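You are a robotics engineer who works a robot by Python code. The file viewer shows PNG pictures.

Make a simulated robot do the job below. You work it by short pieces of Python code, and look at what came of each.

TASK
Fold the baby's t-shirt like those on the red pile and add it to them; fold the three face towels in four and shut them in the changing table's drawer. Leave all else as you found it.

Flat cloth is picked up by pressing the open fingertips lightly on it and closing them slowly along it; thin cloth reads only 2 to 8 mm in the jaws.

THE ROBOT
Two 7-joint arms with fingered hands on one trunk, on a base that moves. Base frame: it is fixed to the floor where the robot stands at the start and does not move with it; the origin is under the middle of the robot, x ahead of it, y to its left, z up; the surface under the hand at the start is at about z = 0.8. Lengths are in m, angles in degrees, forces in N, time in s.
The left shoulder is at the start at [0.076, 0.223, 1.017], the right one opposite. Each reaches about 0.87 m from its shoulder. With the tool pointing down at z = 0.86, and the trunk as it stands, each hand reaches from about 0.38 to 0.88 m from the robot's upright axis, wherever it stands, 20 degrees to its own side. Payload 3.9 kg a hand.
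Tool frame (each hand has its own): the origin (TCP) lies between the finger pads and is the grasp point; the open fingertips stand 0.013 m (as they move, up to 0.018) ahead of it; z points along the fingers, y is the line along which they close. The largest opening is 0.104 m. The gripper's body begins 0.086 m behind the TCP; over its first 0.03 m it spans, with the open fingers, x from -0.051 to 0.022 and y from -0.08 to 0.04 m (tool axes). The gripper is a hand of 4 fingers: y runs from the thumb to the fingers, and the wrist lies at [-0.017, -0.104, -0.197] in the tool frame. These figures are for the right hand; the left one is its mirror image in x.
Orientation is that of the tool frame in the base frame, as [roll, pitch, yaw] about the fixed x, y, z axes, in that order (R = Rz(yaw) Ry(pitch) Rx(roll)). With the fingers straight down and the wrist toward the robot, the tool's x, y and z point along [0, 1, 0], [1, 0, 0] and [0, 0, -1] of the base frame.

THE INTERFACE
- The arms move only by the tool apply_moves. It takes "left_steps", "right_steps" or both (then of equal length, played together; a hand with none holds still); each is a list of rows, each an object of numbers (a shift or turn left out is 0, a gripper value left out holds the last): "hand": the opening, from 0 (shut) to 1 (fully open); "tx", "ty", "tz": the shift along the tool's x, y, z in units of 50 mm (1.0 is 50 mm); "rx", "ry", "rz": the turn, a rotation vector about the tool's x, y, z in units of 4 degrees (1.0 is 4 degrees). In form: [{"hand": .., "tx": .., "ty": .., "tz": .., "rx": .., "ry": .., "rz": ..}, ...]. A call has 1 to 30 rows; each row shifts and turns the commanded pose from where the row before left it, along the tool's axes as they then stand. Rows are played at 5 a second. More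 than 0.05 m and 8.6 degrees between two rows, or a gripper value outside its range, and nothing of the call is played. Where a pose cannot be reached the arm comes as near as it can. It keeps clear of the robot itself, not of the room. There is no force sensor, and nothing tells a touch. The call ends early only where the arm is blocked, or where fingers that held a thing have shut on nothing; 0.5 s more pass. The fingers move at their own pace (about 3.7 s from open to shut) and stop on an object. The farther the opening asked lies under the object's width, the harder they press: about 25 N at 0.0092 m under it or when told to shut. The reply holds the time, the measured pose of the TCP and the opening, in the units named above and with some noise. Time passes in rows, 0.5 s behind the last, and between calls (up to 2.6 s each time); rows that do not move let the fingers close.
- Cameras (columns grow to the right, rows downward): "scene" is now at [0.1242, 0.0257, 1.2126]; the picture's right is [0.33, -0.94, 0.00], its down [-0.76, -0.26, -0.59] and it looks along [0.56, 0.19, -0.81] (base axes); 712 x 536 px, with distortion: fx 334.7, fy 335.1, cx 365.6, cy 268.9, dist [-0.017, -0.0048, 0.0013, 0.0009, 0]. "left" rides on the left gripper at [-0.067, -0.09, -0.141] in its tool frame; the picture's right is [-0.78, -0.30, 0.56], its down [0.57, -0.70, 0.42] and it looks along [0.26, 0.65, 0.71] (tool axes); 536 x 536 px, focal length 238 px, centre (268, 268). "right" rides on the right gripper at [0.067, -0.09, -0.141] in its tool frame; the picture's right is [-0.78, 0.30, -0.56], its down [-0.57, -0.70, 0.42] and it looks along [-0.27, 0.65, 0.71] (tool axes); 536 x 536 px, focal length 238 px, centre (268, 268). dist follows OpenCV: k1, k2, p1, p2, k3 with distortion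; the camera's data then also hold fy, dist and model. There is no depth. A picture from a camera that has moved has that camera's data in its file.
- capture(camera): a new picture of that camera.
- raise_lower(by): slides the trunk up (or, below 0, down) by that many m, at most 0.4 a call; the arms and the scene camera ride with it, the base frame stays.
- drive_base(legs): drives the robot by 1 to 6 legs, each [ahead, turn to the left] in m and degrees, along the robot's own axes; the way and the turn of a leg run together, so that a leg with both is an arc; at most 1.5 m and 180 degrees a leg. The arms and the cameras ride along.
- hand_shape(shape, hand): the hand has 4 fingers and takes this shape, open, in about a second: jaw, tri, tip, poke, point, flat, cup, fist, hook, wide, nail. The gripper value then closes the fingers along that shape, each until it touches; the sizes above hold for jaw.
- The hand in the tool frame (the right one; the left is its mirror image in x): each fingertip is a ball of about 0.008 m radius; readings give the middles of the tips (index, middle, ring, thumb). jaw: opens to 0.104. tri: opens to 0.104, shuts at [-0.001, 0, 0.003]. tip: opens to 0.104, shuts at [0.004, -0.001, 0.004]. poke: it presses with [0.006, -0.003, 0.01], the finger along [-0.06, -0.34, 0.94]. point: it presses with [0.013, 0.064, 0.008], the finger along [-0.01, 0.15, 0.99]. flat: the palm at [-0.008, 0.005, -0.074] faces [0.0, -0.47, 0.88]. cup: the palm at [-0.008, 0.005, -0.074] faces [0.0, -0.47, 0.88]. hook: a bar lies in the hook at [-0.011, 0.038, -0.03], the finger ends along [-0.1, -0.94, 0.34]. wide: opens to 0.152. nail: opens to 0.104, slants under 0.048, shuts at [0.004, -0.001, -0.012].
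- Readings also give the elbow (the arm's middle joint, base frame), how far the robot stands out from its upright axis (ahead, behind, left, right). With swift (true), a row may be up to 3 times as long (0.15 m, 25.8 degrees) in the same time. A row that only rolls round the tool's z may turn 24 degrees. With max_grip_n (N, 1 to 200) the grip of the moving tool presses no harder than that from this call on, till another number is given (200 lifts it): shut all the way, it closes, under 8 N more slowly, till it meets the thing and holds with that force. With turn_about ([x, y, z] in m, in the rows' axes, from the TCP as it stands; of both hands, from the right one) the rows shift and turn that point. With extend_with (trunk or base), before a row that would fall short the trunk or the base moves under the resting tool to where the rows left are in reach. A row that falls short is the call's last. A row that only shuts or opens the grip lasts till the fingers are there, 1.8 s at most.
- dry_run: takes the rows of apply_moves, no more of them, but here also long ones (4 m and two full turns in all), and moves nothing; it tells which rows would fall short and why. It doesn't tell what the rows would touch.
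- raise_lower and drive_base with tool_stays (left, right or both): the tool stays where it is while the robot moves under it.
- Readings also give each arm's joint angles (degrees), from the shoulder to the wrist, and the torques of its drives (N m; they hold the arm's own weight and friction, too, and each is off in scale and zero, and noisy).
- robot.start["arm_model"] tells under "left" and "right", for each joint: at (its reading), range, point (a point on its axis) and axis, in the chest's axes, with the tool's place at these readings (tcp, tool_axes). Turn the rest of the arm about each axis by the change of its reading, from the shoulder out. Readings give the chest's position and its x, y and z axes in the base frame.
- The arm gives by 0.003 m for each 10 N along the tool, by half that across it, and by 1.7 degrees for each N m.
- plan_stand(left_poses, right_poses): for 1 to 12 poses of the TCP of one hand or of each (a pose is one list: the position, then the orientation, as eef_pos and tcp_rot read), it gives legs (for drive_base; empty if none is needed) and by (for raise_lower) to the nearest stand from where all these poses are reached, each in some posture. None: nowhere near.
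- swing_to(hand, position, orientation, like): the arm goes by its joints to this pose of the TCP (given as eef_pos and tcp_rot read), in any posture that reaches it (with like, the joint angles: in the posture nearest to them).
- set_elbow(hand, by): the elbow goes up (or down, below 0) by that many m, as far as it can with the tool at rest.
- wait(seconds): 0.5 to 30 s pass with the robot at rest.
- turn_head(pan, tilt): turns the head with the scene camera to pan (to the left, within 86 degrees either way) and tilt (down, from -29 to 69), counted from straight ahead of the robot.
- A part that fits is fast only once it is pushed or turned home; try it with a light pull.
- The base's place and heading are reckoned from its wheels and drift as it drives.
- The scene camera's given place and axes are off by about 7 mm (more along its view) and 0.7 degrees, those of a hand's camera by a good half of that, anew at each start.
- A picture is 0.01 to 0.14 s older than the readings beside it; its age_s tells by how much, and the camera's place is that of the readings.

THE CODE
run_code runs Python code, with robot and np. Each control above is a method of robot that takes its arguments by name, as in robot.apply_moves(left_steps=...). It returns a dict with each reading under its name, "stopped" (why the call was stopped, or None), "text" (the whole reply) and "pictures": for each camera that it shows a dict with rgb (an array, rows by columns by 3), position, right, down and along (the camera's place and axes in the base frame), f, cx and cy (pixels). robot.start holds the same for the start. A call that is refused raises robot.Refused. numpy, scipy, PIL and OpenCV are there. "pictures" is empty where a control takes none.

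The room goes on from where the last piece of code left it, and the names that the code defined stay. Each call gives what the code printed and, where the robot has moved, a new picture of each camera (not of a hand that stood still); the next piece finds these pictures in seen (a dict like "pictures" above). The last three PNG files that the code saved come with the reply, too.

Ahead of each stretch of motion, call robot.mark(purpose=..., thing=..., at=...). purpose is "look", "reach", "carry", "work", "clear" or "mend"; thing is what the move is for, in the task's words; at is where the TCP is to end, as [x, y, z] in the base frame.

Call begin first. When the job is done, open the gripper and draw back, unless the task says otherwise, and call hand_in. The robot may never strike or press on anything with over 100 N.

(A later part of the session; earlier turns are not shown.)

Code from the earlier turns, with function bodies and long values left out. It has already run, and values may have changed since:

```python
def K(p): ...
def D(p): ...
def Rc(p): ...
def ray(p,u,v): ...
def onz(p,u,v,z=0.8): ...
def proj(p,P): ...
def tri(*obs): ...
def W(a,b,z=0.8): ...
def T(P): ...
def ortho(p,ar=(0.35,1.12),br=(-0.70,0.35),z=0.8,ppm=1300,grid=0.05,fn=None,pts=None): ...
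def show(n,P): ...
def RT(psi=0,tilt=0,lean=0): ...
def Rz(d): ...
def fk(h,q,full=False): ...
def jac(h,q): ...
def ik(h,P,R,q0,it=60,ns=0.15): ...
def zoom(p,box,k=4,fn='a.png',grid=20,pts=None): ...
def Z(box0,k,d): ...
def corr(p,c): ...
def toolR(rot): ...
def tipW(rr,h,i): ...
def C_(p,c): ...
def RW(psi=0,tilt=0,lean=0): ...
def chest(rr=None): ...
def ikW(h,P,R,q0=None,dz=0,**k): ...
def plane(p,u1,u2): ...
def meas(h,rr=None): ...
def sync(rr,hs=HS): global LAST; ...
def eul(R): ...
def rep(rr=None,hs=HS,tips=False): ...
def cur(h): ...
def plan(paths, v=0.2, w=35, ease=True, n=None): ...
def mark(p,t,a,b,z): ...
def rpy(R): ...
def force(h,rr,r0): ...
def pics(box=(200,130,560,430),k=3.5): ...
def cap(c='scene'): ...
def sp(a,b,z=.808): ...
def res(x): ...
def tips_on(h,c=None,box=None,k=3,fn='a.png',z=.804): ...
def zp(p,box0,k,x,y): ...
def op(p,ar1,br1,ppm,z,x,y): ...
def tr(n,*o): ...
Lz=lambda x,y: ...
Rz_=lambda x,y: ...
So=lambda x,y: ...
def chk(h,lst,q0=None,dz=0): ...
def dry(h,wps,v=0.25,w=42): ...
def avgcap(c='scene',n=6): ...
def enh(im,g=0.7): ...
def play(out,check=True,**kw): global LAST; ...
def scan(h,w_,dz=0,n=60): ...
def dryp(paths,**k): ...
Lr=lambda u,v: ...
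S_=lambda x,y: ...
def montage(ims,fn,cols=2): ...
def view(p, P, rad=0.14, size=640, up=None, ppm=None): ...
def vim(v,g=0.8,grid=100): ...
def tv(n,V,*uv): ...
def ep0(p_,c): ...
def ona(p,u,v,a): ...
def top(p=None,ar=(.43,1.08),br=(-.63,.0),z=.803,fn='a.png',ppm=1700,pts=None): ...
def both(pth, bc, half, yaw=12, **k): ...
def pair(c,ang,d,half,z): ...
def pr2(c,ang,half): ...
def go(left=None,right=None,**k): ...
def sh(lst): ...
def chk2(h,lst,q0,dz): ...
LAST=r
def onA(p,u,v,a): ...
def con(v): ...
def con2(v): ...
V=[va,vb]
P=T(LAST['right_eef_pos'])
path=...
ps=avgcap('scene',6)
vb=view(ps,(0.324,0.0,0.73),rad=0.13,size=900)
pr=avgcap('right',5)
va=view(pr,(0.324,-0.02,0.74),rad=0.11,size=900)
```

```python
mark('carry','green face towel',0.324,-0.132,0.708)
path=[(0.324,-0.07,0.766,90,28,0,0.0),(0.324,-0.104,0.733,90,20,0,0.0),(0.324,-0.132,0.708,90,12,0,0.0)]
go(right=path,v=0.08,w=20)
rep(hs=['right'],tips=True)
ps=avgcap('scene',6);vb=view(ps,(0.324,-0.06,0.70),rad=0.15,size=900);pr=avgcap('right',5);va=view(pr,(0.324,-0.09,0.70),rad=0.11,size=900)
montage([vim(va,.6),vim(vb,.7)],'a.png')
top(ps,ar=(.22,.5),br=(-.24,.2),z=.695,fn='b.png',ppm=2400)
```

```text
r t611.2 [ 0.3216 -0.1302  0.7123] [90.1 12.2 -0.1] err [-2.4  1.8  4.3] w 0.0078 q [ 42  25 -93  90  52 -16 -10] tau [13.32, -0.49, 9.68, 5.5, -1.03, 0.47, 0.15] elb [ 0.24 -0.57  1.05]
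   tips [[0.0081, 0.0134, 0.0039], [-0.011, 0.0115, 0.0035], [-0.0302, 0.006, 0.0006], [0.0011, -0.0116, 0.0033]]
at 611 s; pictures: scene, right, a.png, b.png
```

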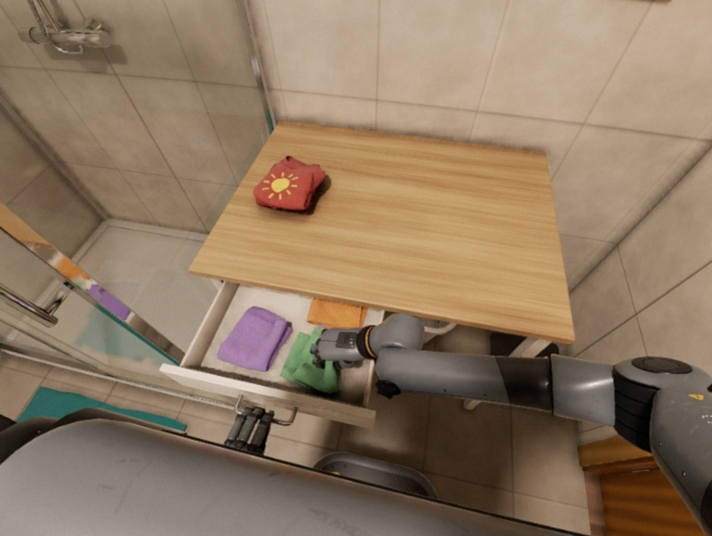

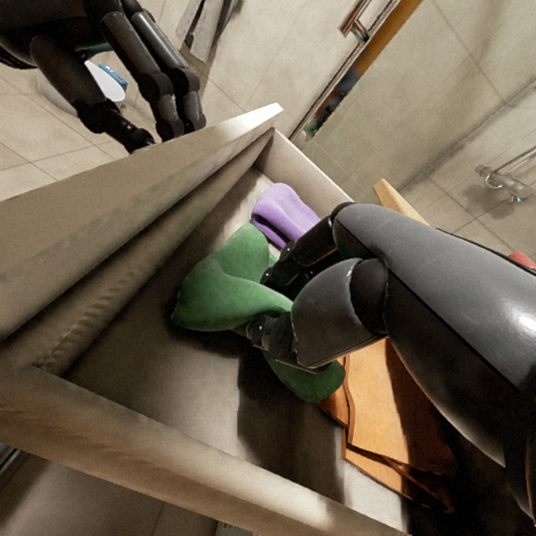

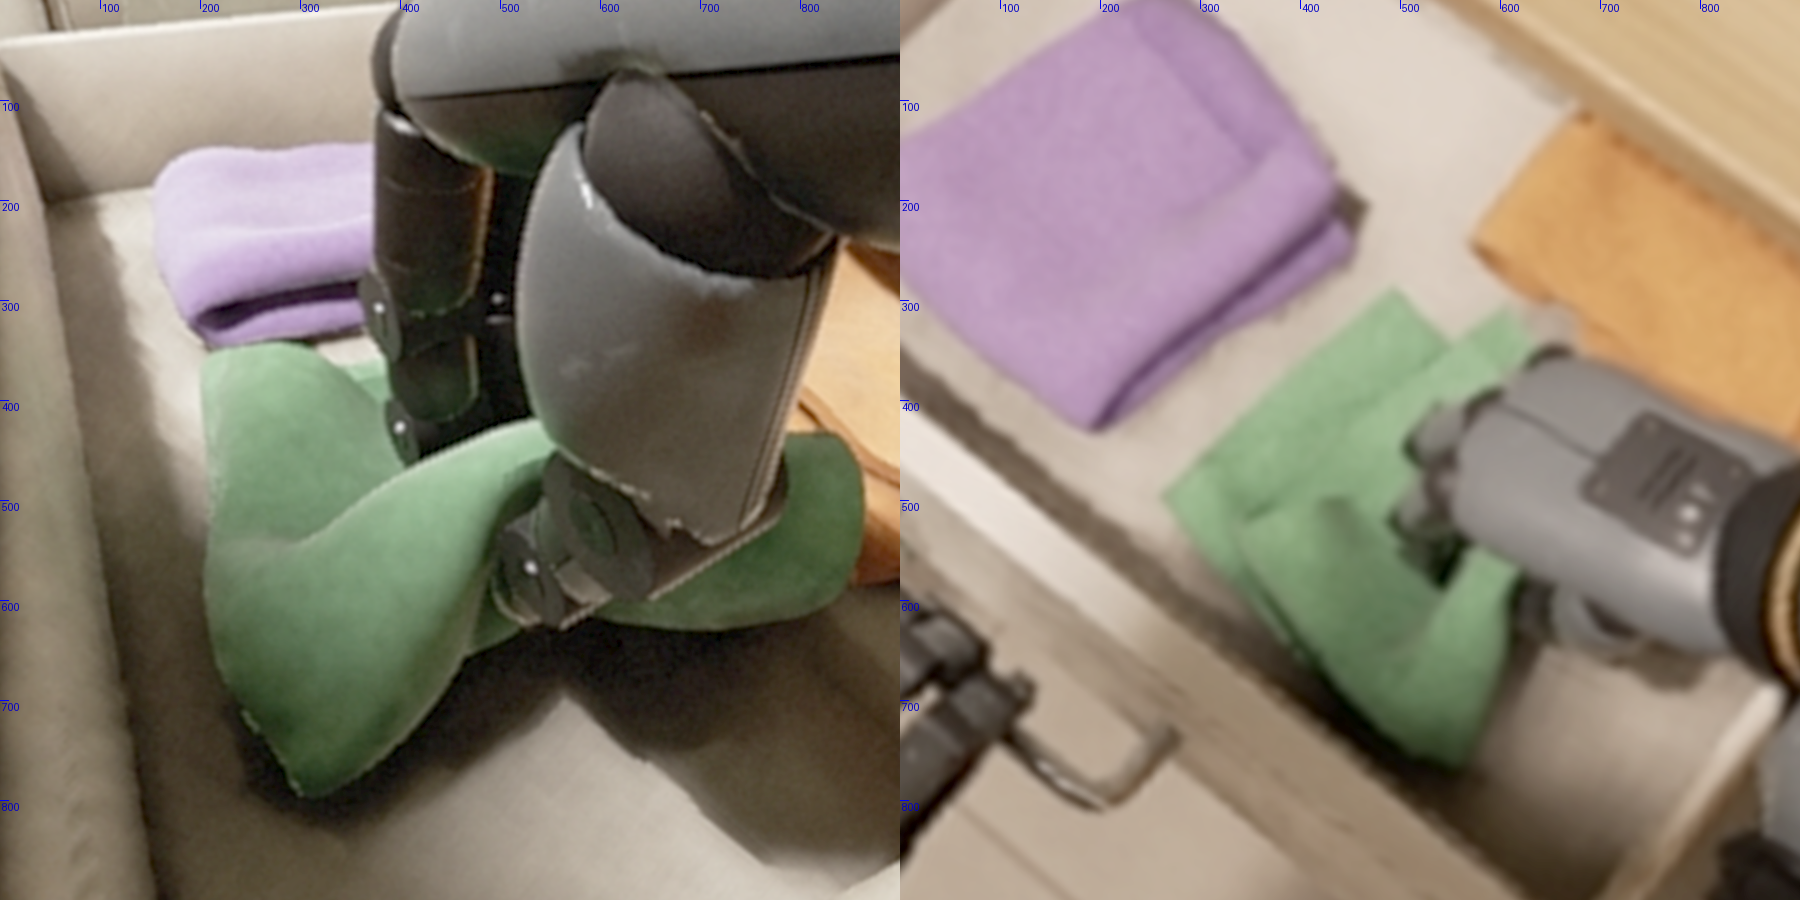

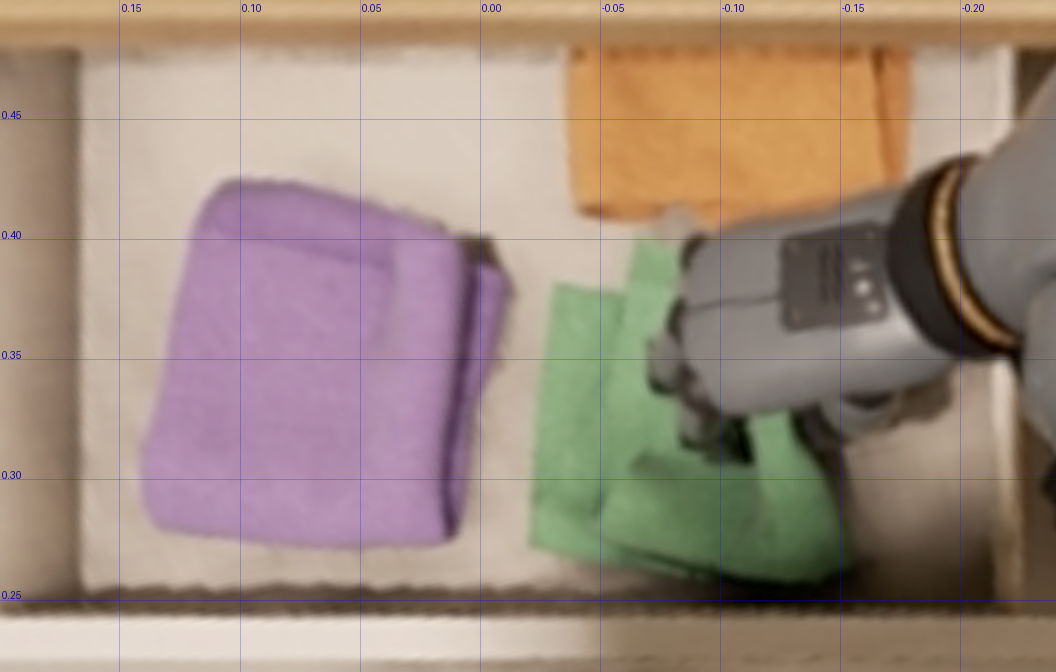

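```python
mark('clear','green face towel',0.335,-0.20,0.86)
go(right=[(0.324,-0.132,0.7035,90,6,0,0.62)],n=9,ease=False)
rep(hs=['right'],tips=True)
ps=avgcap('scene',4);pr=avgcap('right',4);va=view(pr,(0.324,-0.10,0.70),rad=0.11,size=900);vb=view(ps,(0.324,-0.09,0.70),rad=0.12,size=900)
montage([vim(va,.6),vim(vb,.7)],'a.png')
```

```text
r t613.6 [ 0.3219 -0.1306  0.7075] [90.   6.3 -0.1] err [-2.1  1.4  4. ] w 0.0654 q [ 42  22 -92  89  48 -24  -7] tau [14.0, -1.5, 9.91, 5.43, -0.97, 0.73, 0.17] elb [ 0.24 -0.55  1.05]
   tips [[0.0099, 0.0385, 0.0038], [-0.0113, 0.0424, 0.0042], [-0.0323, 0.04, 0.0006], [-0.0007, -0.0413, 0.0032]]
at 614 s; pictures: scene, right, a.png
```

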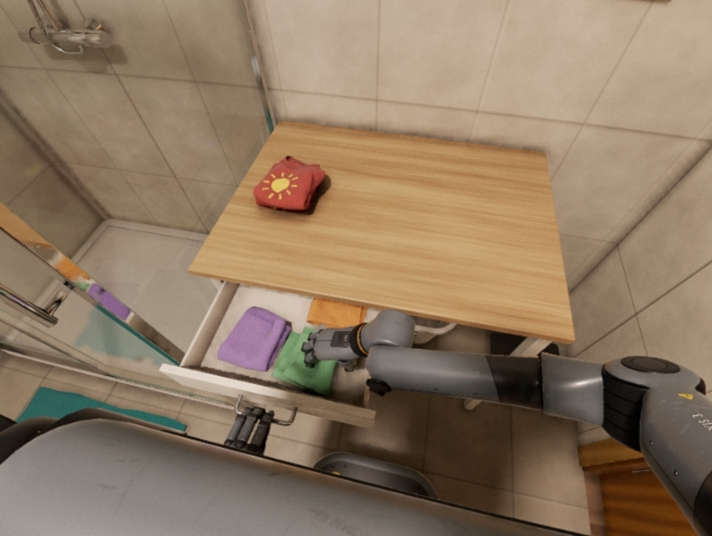

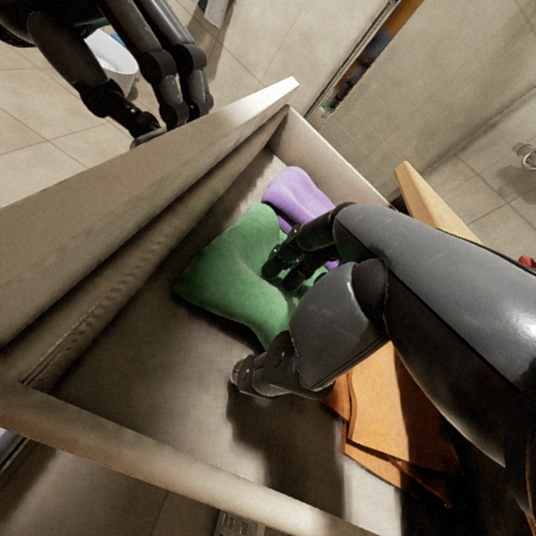

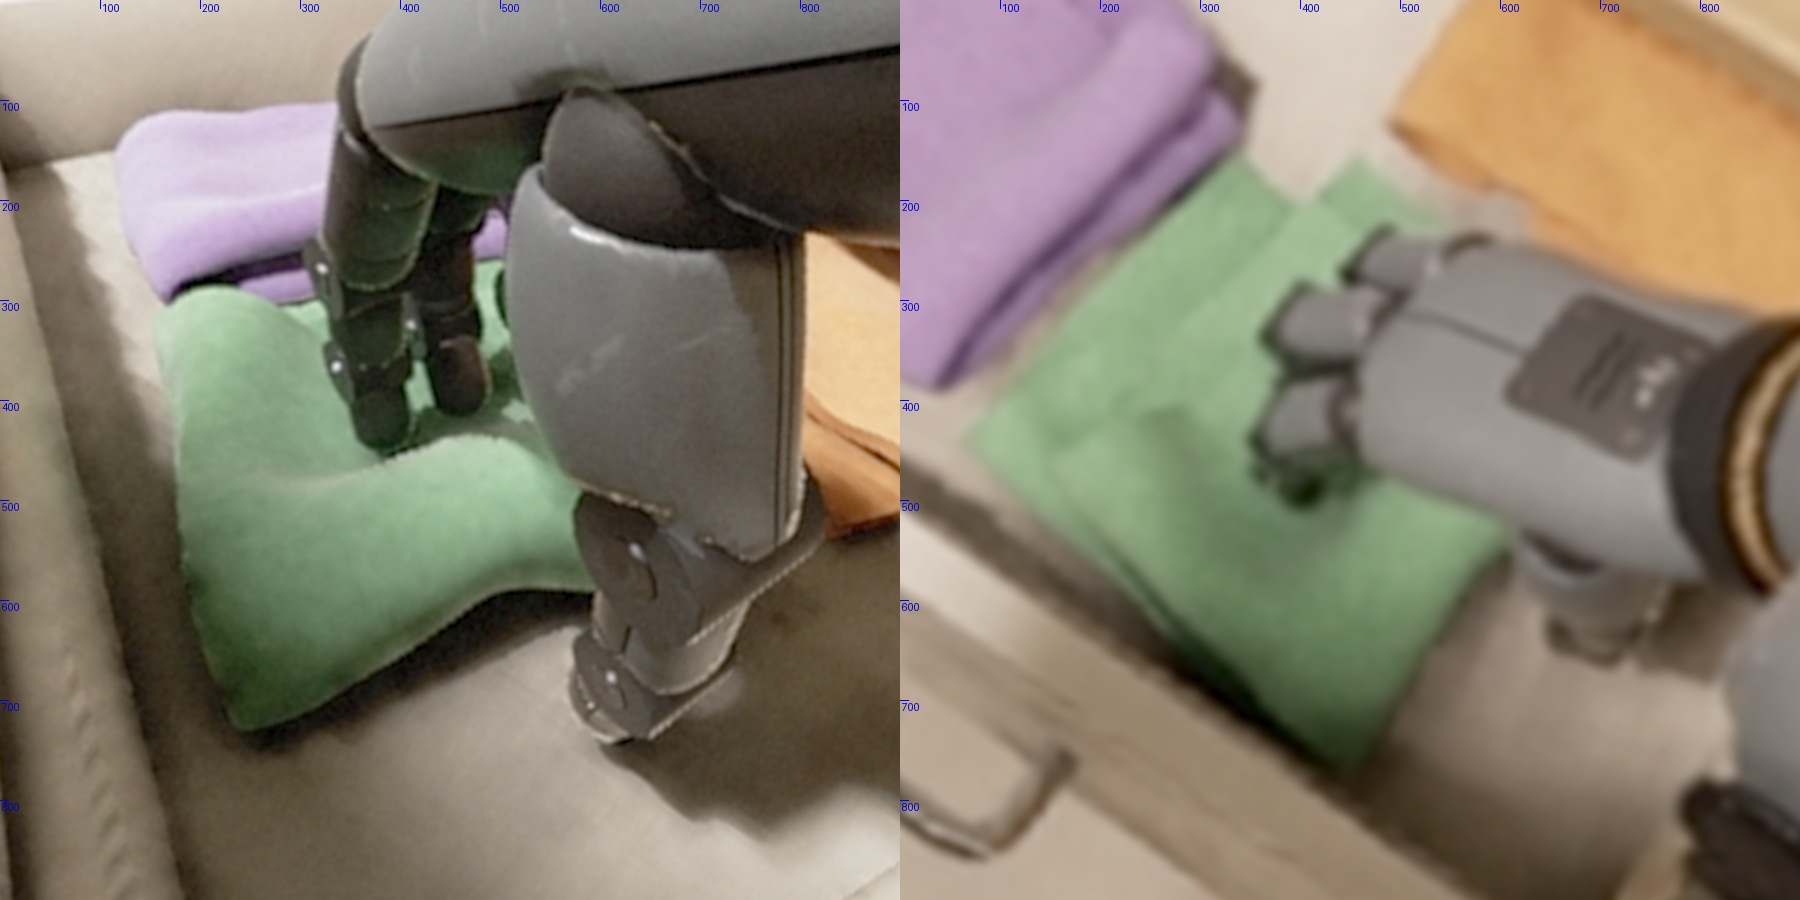

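```python
go(right=[(0.324,-0.132,0.745,90,7,0,0.6),(0.328,-0.15,0.80,86,8,0,0.55),(0.335,-0.19,0.85,80,8,0,0.5)],v=0.14)
rep(hs=['right'])
ps=avgcap('scene',8);pr=avgcap('right',8);prJ=pr;psJ=ps
va=view(pr,(0.33,-0.08,0.70),rad=0.105,size=900);vb=view(ps,(0.33,-0.08,0.70),rad=0.105,size=900)
montage([vim(va,.6),vim(vb,.7)],'a.png')
montage([enh(ortho(pr,ar=(.22,.5),br=(-.24,.2),z=.695,ppm=2400),.7),enh(ortho(ps,ar=(.22,.5),br=(-.24,.2),z=.695,ppm=2400),.7)],'b.png',cols=1)
```

```text
r t615.5 [ 0.3326 -0.1891  0.8542] [80.5  8.3 -0.4] err [-2.4  0.9  4.2] w 0.0525 q [ 39  43 -79 122  38 -38  10] tau [13.93, 0.18, 10.11, 5.81, -1.06, 0.65, 0.1] elb [ 0.22 -0.65  1.09]
at 616 s; pictures: scene, right, a.png, b.png
```

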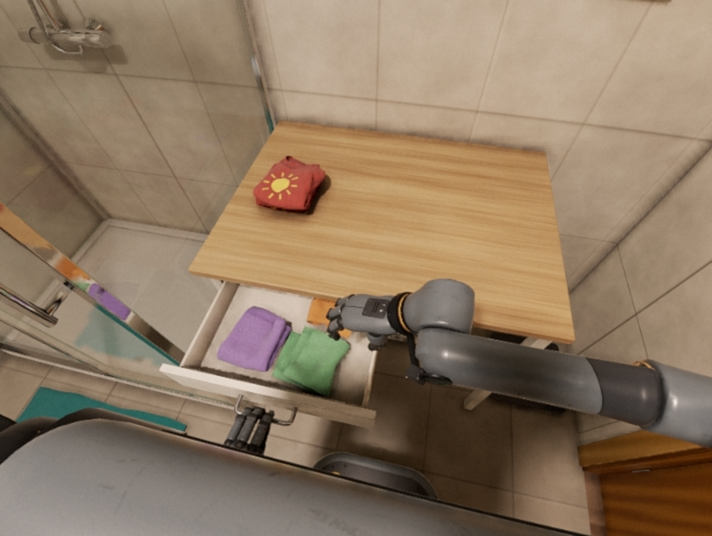

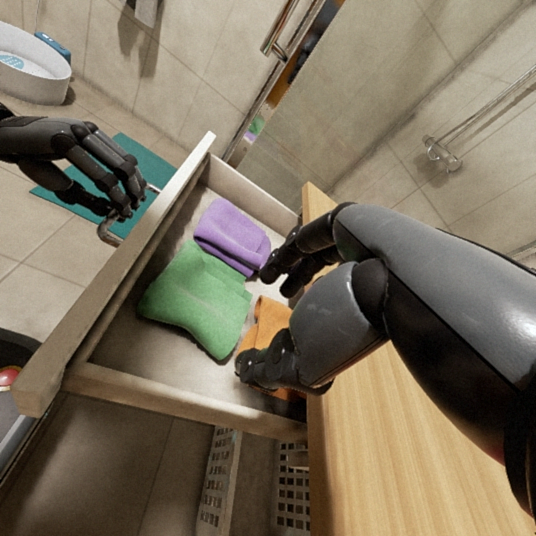

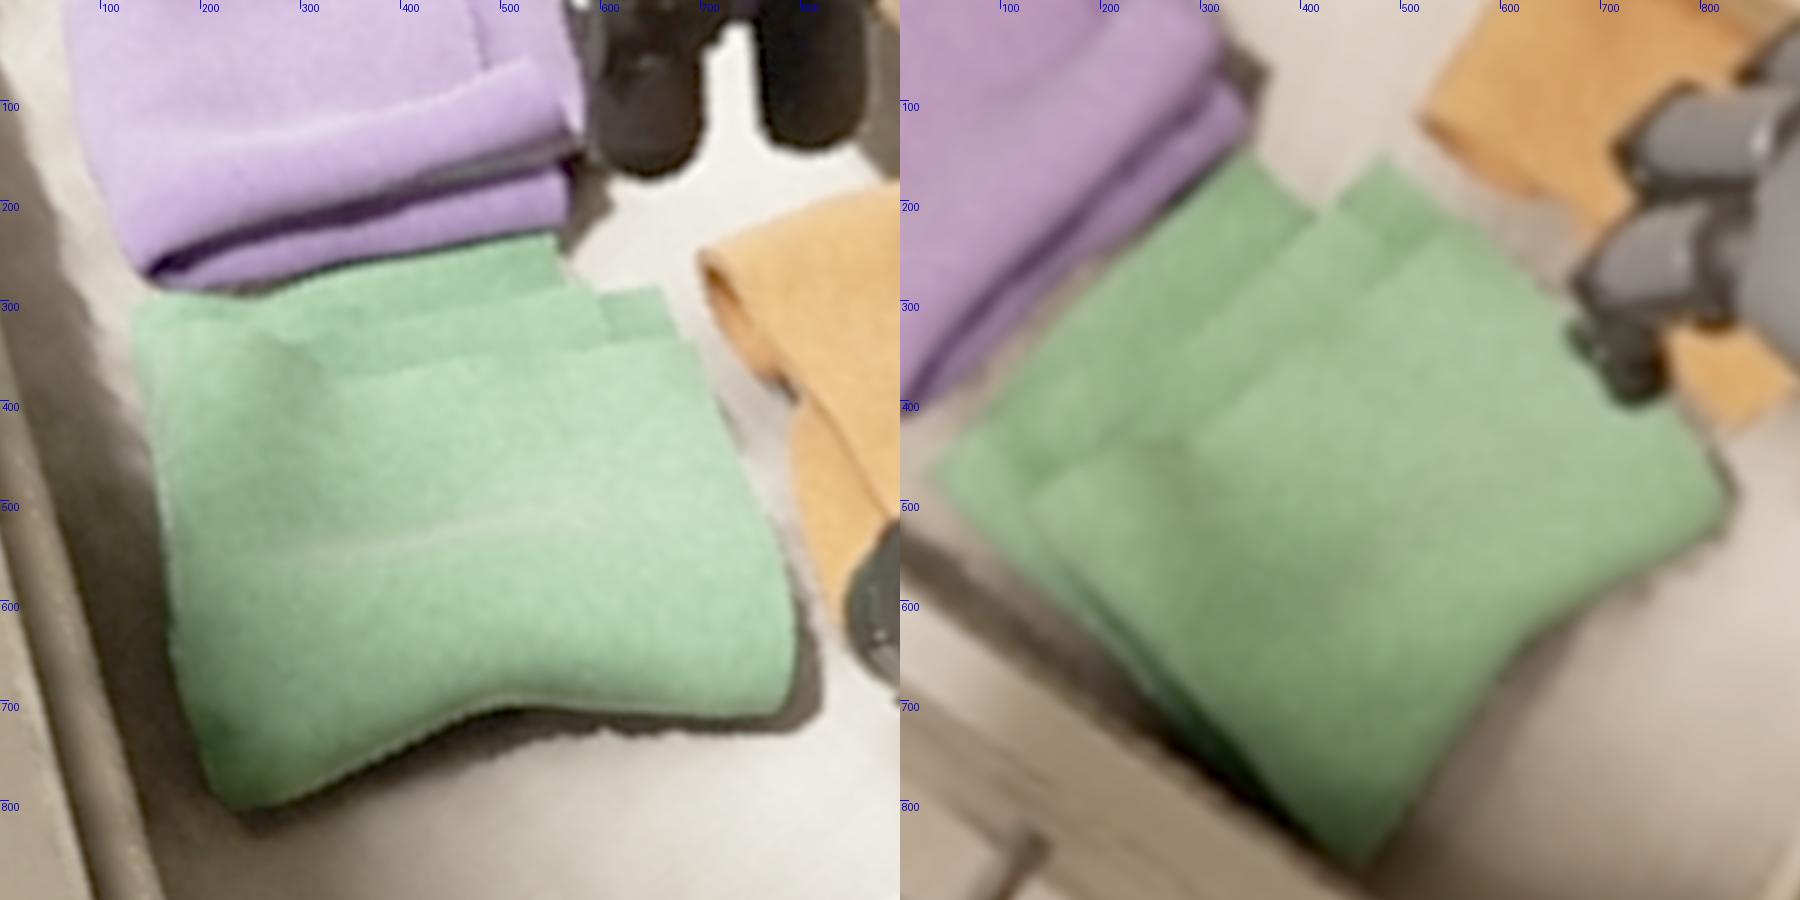

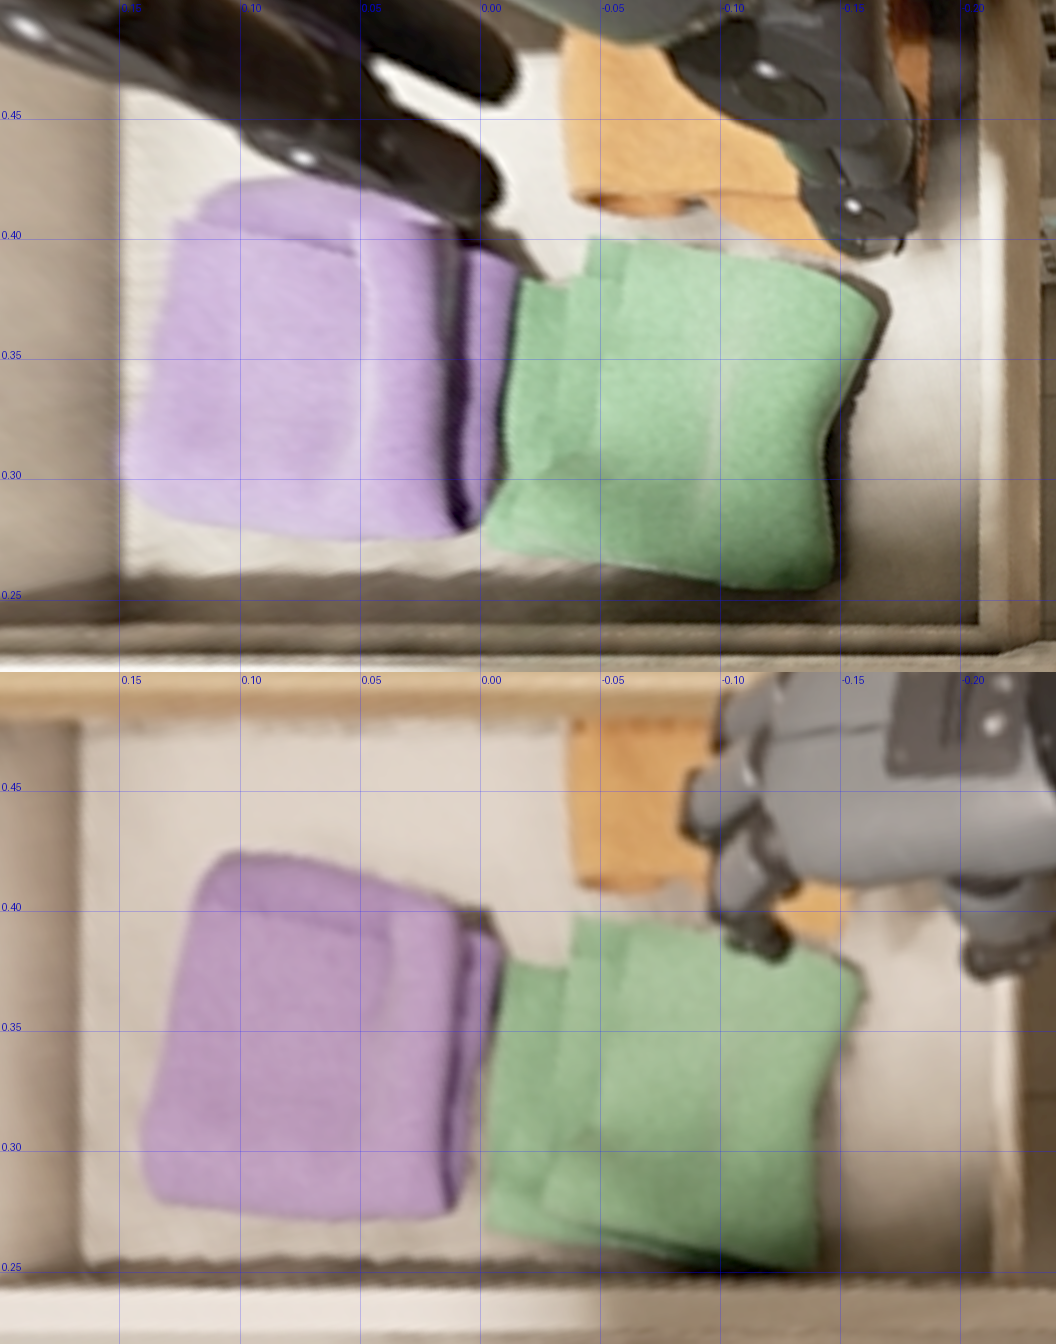

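```python
mark('mend','green face towel',0.34,-0.052,0.704)
go(right=[(0.338,-0.10,0.80,86,3,0,0.46),(0.340,-0.054,0.748,87,0,0,0.44)],v=0.14)
rep(hs=['right'])
pr=avgcap('right',8);prK=pr
va=view(prJ,(0.34,-0.04,0.695),rad=0.08,size=900);vb=view(pr,(0.34,-0.04,0.695),rad=0.08,size=900)
montage([vim(va,.7),vim(vb,.7),vim(con2(va),1),vim(con2(vb),1)],'a.png')
```

```text
r t617.9 [ 0.3373 -0.0525  0.7522] [87.2  0.1 -0.1] err [-2.7  1.5  4.2] w 0.0465 q [ 48   9 -88  82  46 -37   3] tau [14.5, -2.85, 10.84, 5.48, -1.14, 0.56, 0.22] elb [ 0.26 -0.48  1.06]
at 618 s; pictures: scene, right, a.png
```

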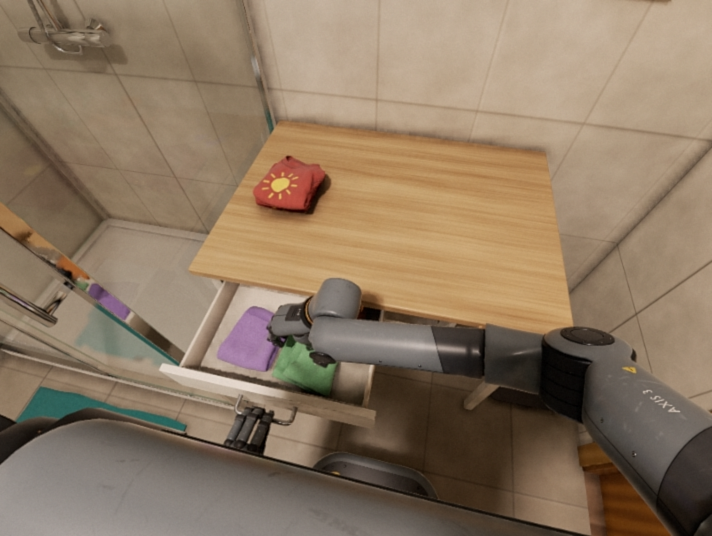

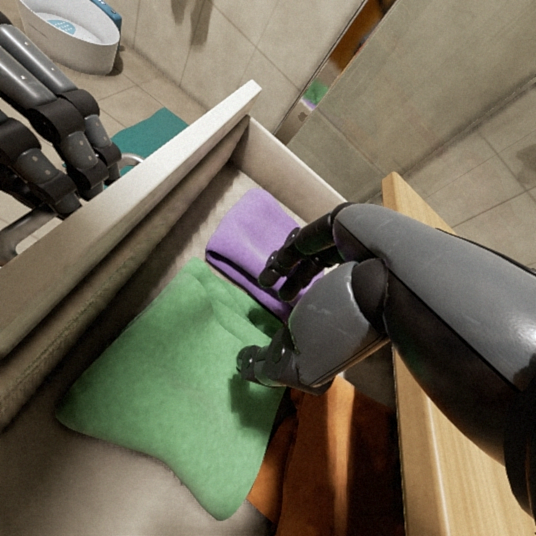

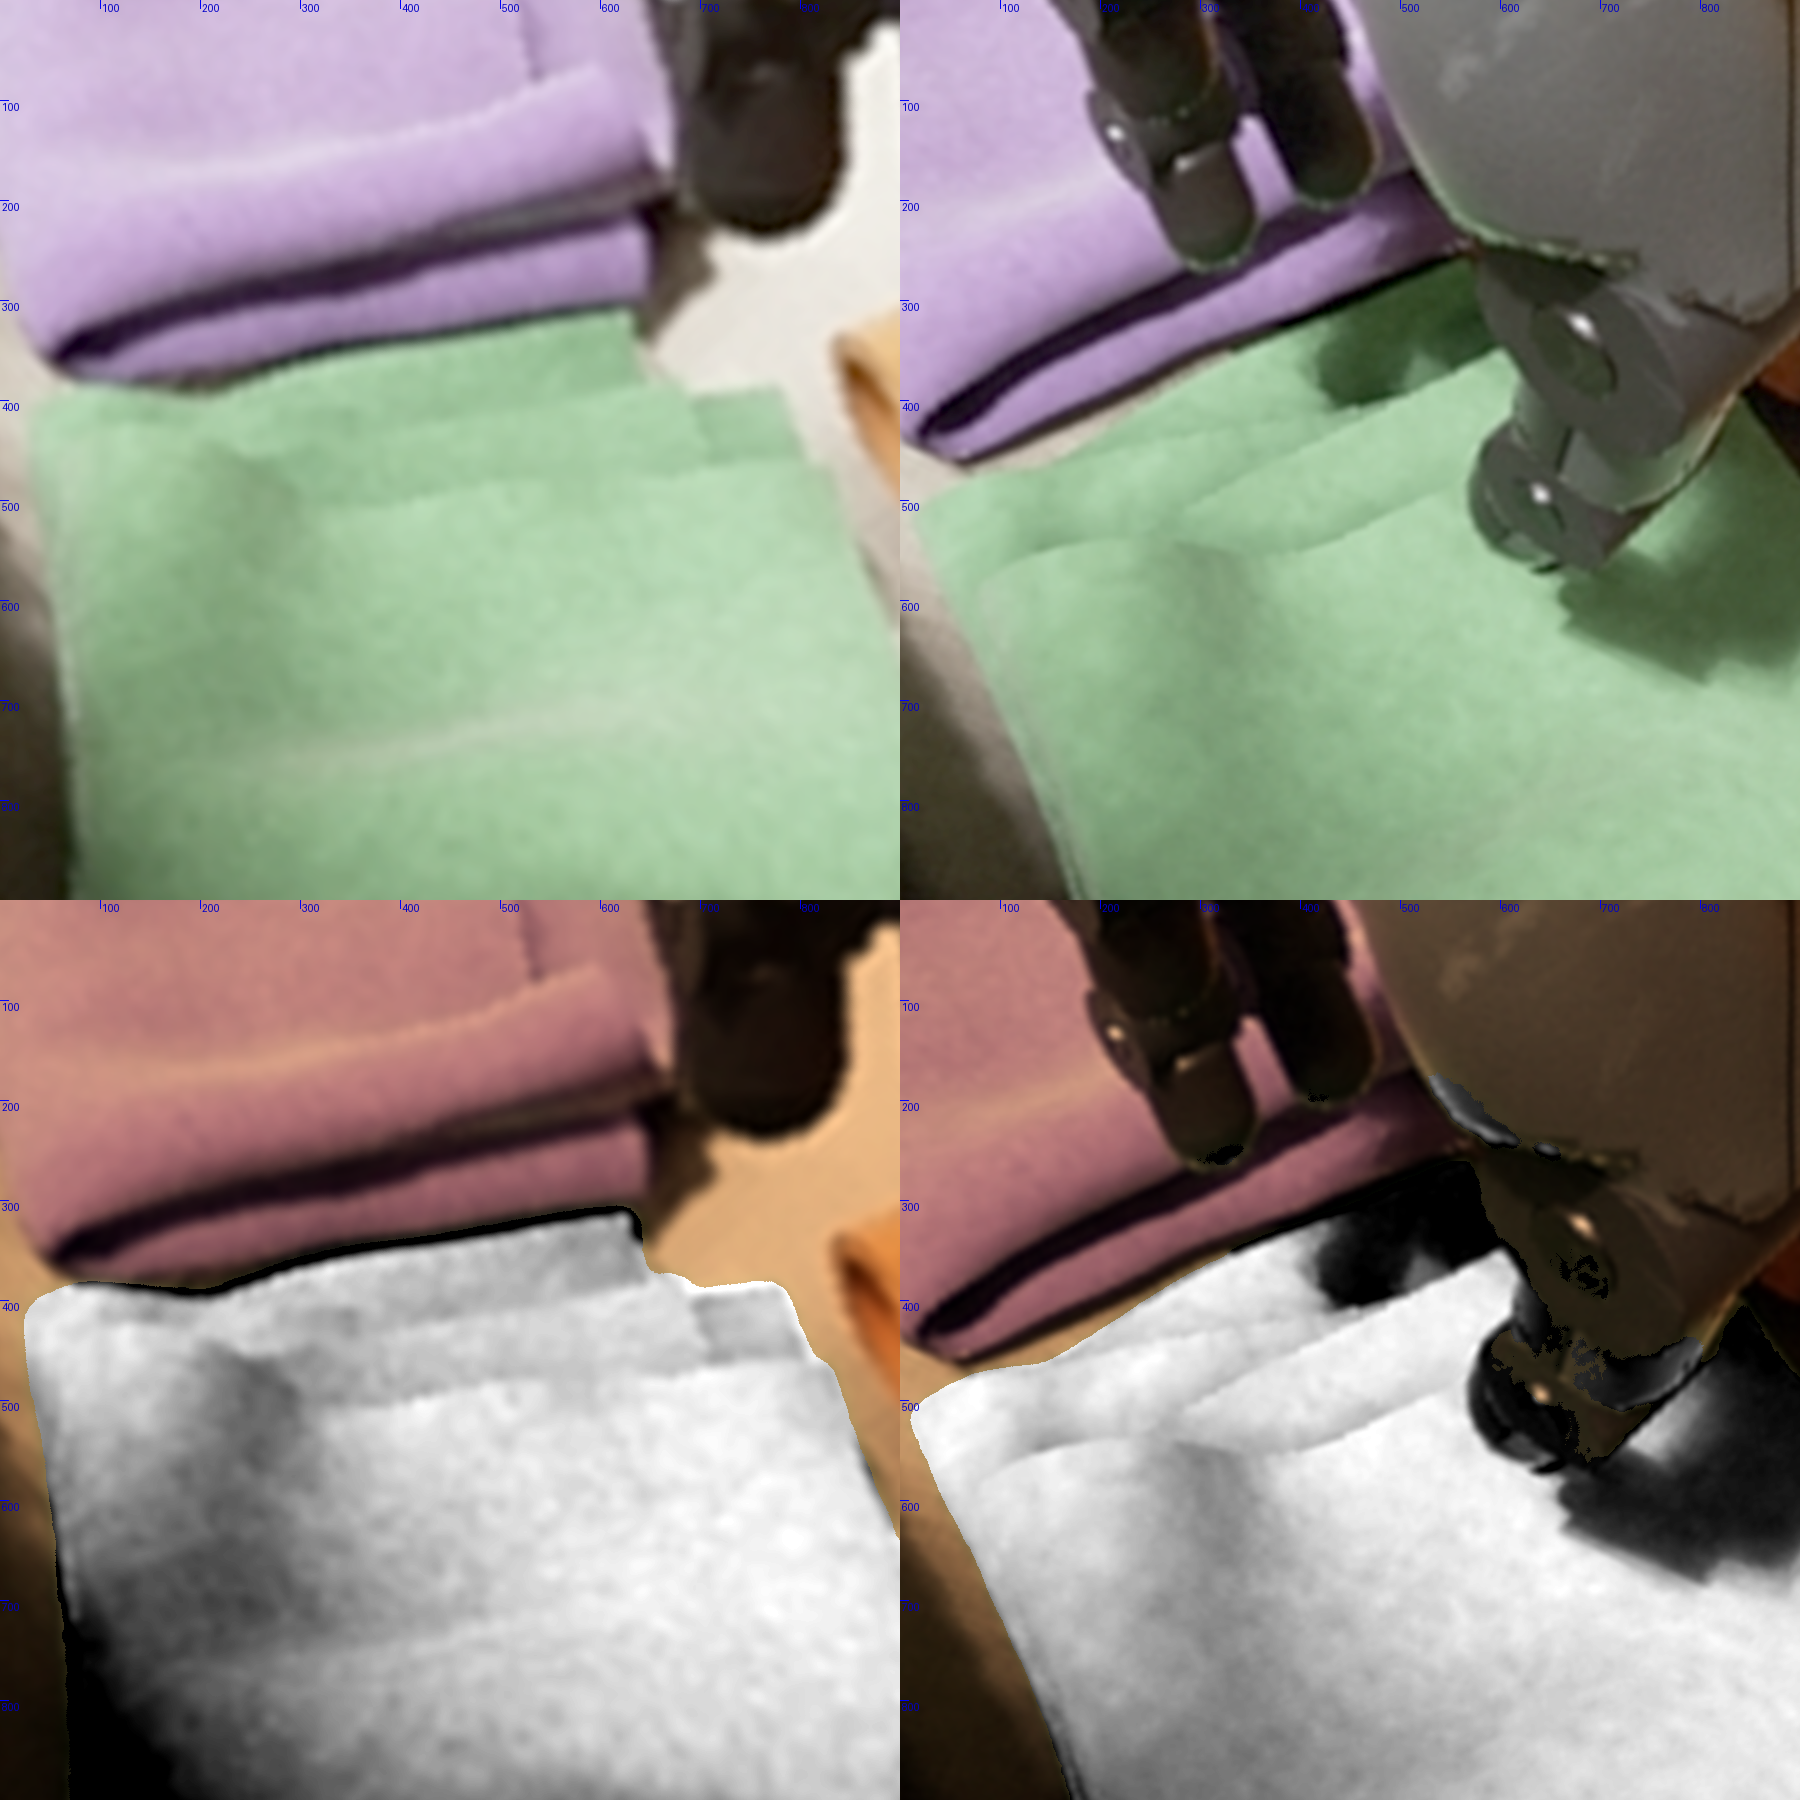

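```python
E={'L4':([(250,385),(300,368),(400,345),(500,330),(625,312)],[(150,465),(200,435),(330,352),(500,275),(560,258)]),
'L2':([(260,458),(300,450),(400,425),(500,408),(680,380)],[(280,512),(400,455),(500,398),(600,352)]),
'L1':([(300,505),(330,515),(450,485),(600,478),(825,465)],[(370,560),(470,538),(560,495)])}
for k,(e1,e2) in E.items():
    for a in (0.32,0.335,0.35):
        best=None
        for z in np.arange(0.67,0.73,0.001):
            bs=[]
            for v,e in((va,e1),(vb,e2)):
                P=np.array([T(onz(v,*q,z)) for q in e]);bs.append(np.interp(a,P[:,0],P[:,1]))
            d=abs(bs[0]-bs[1])
            if best is None or d<best[0]: best=(d,z,bs[0])
        print(k,a,np.round(best,4))
print(T(va['position']),T(vb['position']))
```

```text
L4 0.32 [ 0.0001  0.691  -0.0076]
L4 0.335 [ 0.     0.688 -0.005]
L4 0.35 [ 0.0001  0.688  -0.0064]
L2 0.32 [ 0.      0.704  -0.0389]
L2 0.335 [ 0.      0.706  -0.0415]
L2 0.35 [ 0.      0.703  -0.0407]
L1 0.32 [ 0.      0.708  -0.0581]
L1 0.335 [ 0.0002  0.715  -0.0656]
L1 0.35 [ 0.0002  0.709  -0.0646]
[ 0.25001883 -0.28180444  0.97777083] [ 0.26796129 -0.13565317  0.88988412]
at 618 s; pictures: none, as the robot has not moved
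```

```python
go(right=[(0.345,-0.058,0.73,88,-1,0,0.52),(0.346,-0.058,0.700,88,-1,0,0.52)],v=0.06)
rep(hs=['right'],tips=True)
print([T(tipW(LAST,'right',i)).round(4) for i in range(4)])
pr=avgcap('right',4);va=view(pr,(0.34,-0.05,0.695),rad=0.08,size=900)
montage([vim(va,.7),vim(con2(va),1)],'a.png')
```

```text
r t619.5 [ 0.3433 -0.057   0.7055] [87.9 -0.8 -0.2] err [-2.7  1.   5.5] w 0.054 q [ 47   4 -91  71  51 -32  -4] tau [13.59, -3.59, 8.35, 4.18, -0.84, 0.42, 0.13] elb [ 0.25 -0.46  1.05]
   tips [[0.0094, 0.0344, 0.0036], [-0.0119, 0.035, 0.0038], [-0.0315, 0.0341, 0.0008], [0.0001, -0.0354, 0.0039]]
[array([ 0.3351, -0.0223,  0.7014]), array([ 0.3564, -0.0225,  0.7013]), array([ 0.376 , -0.024 ,  0.7043]), array([ 0.3419, -0.0924,  0.7021])]
at 619 s; pictures: scene, right, a.png
```

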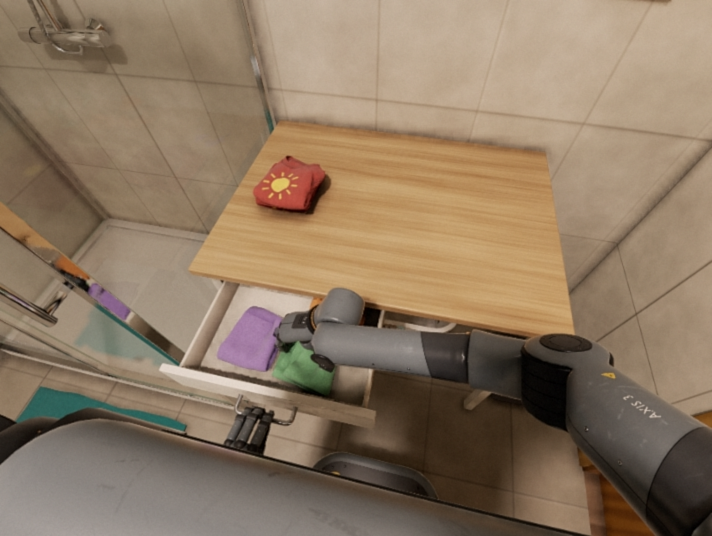

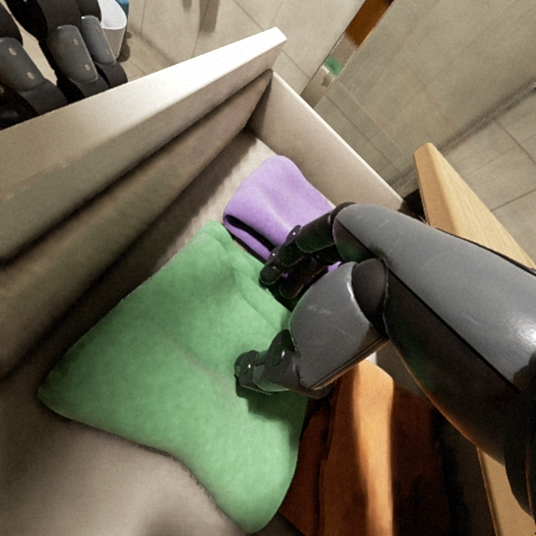

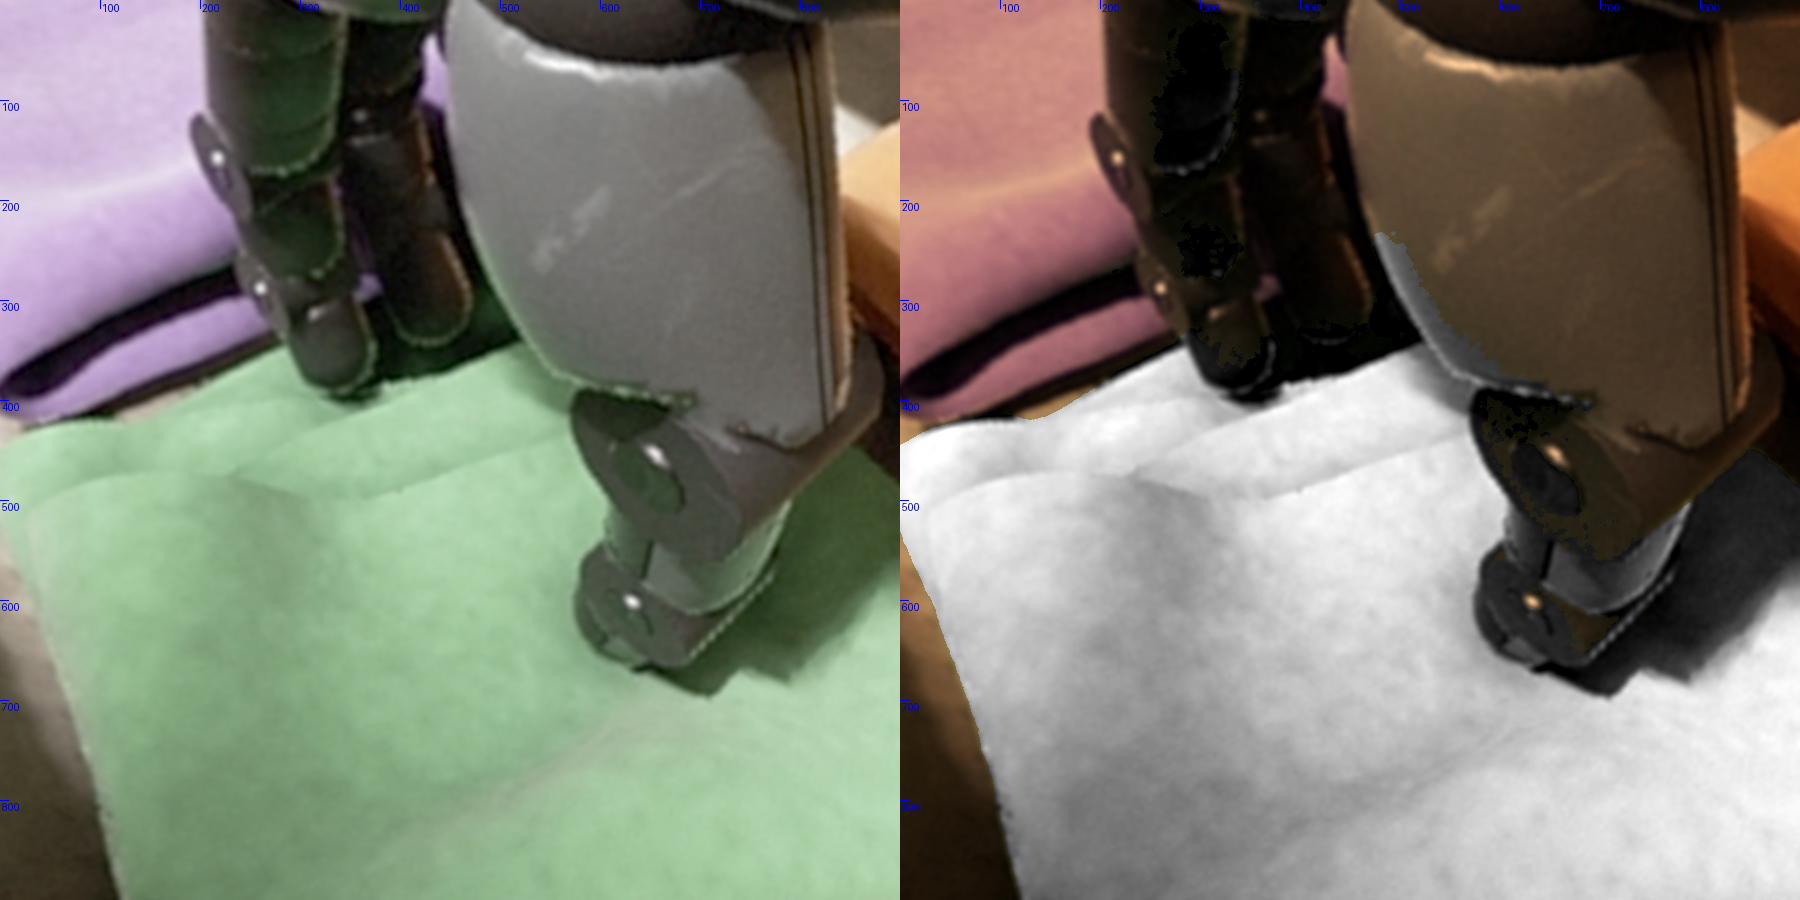

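```python
go(right=[(0.345,-0.102,0.700,88,-1,0,0.0)],n=11,ease=False,max_grip_n=20)
rep(hs=['right'],tips=True)
pr=avgcap('right',3);ps=avgcap('scene',4);v1=view(pr,(0.335,-0.09,0.70),rad=0.10,size=800);v2=view(ps,(0.335,-0.09,0.70),rad=0.11,size=800)
go(right=[(0.345,-0.104,0.742,88,-1,0,0.0)],v=0.05)
rep(hs=['right'],tips=True)
pr=avgcap('right',4);ps=avgcap('scene',6);v3=view(pr,(0.335,-0.09,0.70),rad=0.10,size=800);v4=view(ps,(0.335,-0.09,0.70),rad=0.11,size=800)
montage([vim(v1,.7),vim(v2,.7),vim(v3,.7),vim(v4,.7)],'a.png')
top(ps,ar=(.22,.46),br=(-.24,.06),z=.688,fn='b.png',ppm=3200)
```

```text
r t622.1 [ 0.3424 -0.1006  0.7053] [87.9 -0.7 -0.3] err [-2.6  1.4  5.3] w 0.0123 q [ 45  13 -91  80  48 -32  -3] tau [13.78, -1.25, 8.33, 4.43, -0.74, -0.01, 0.07] elb [ 0.25 -0.51  1.05]
   tips [[0.0078, 0.0144, 0.0039], [-0.0111, 0.0142, 0.0044], [-0.0295, 0.0117, 0.0004], [0.0005, -0.009, 0.0014]]
r t623.6 [ 0.342  -0.1026  0.7456] [87.8 -0.8 -0.2] err [-3.   1.4  3.6] w 0.009 q [ 48  17 -89  89  47 -36   1] tau [16.47, -1.59, 11.26, 5.29, -0.97, 0.49, 0.13] elb [ 0.26 -0.52  1.06]
   tips [[0.0072, 0.014, 0.0035], [-0.0103, 0.0134, 0.0038], [-0.0298, 0.007, -0.0003], [0.0014, -0.009, 0.0025]]
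at 624 s; pictures: scene, right, a.png, b.png
```

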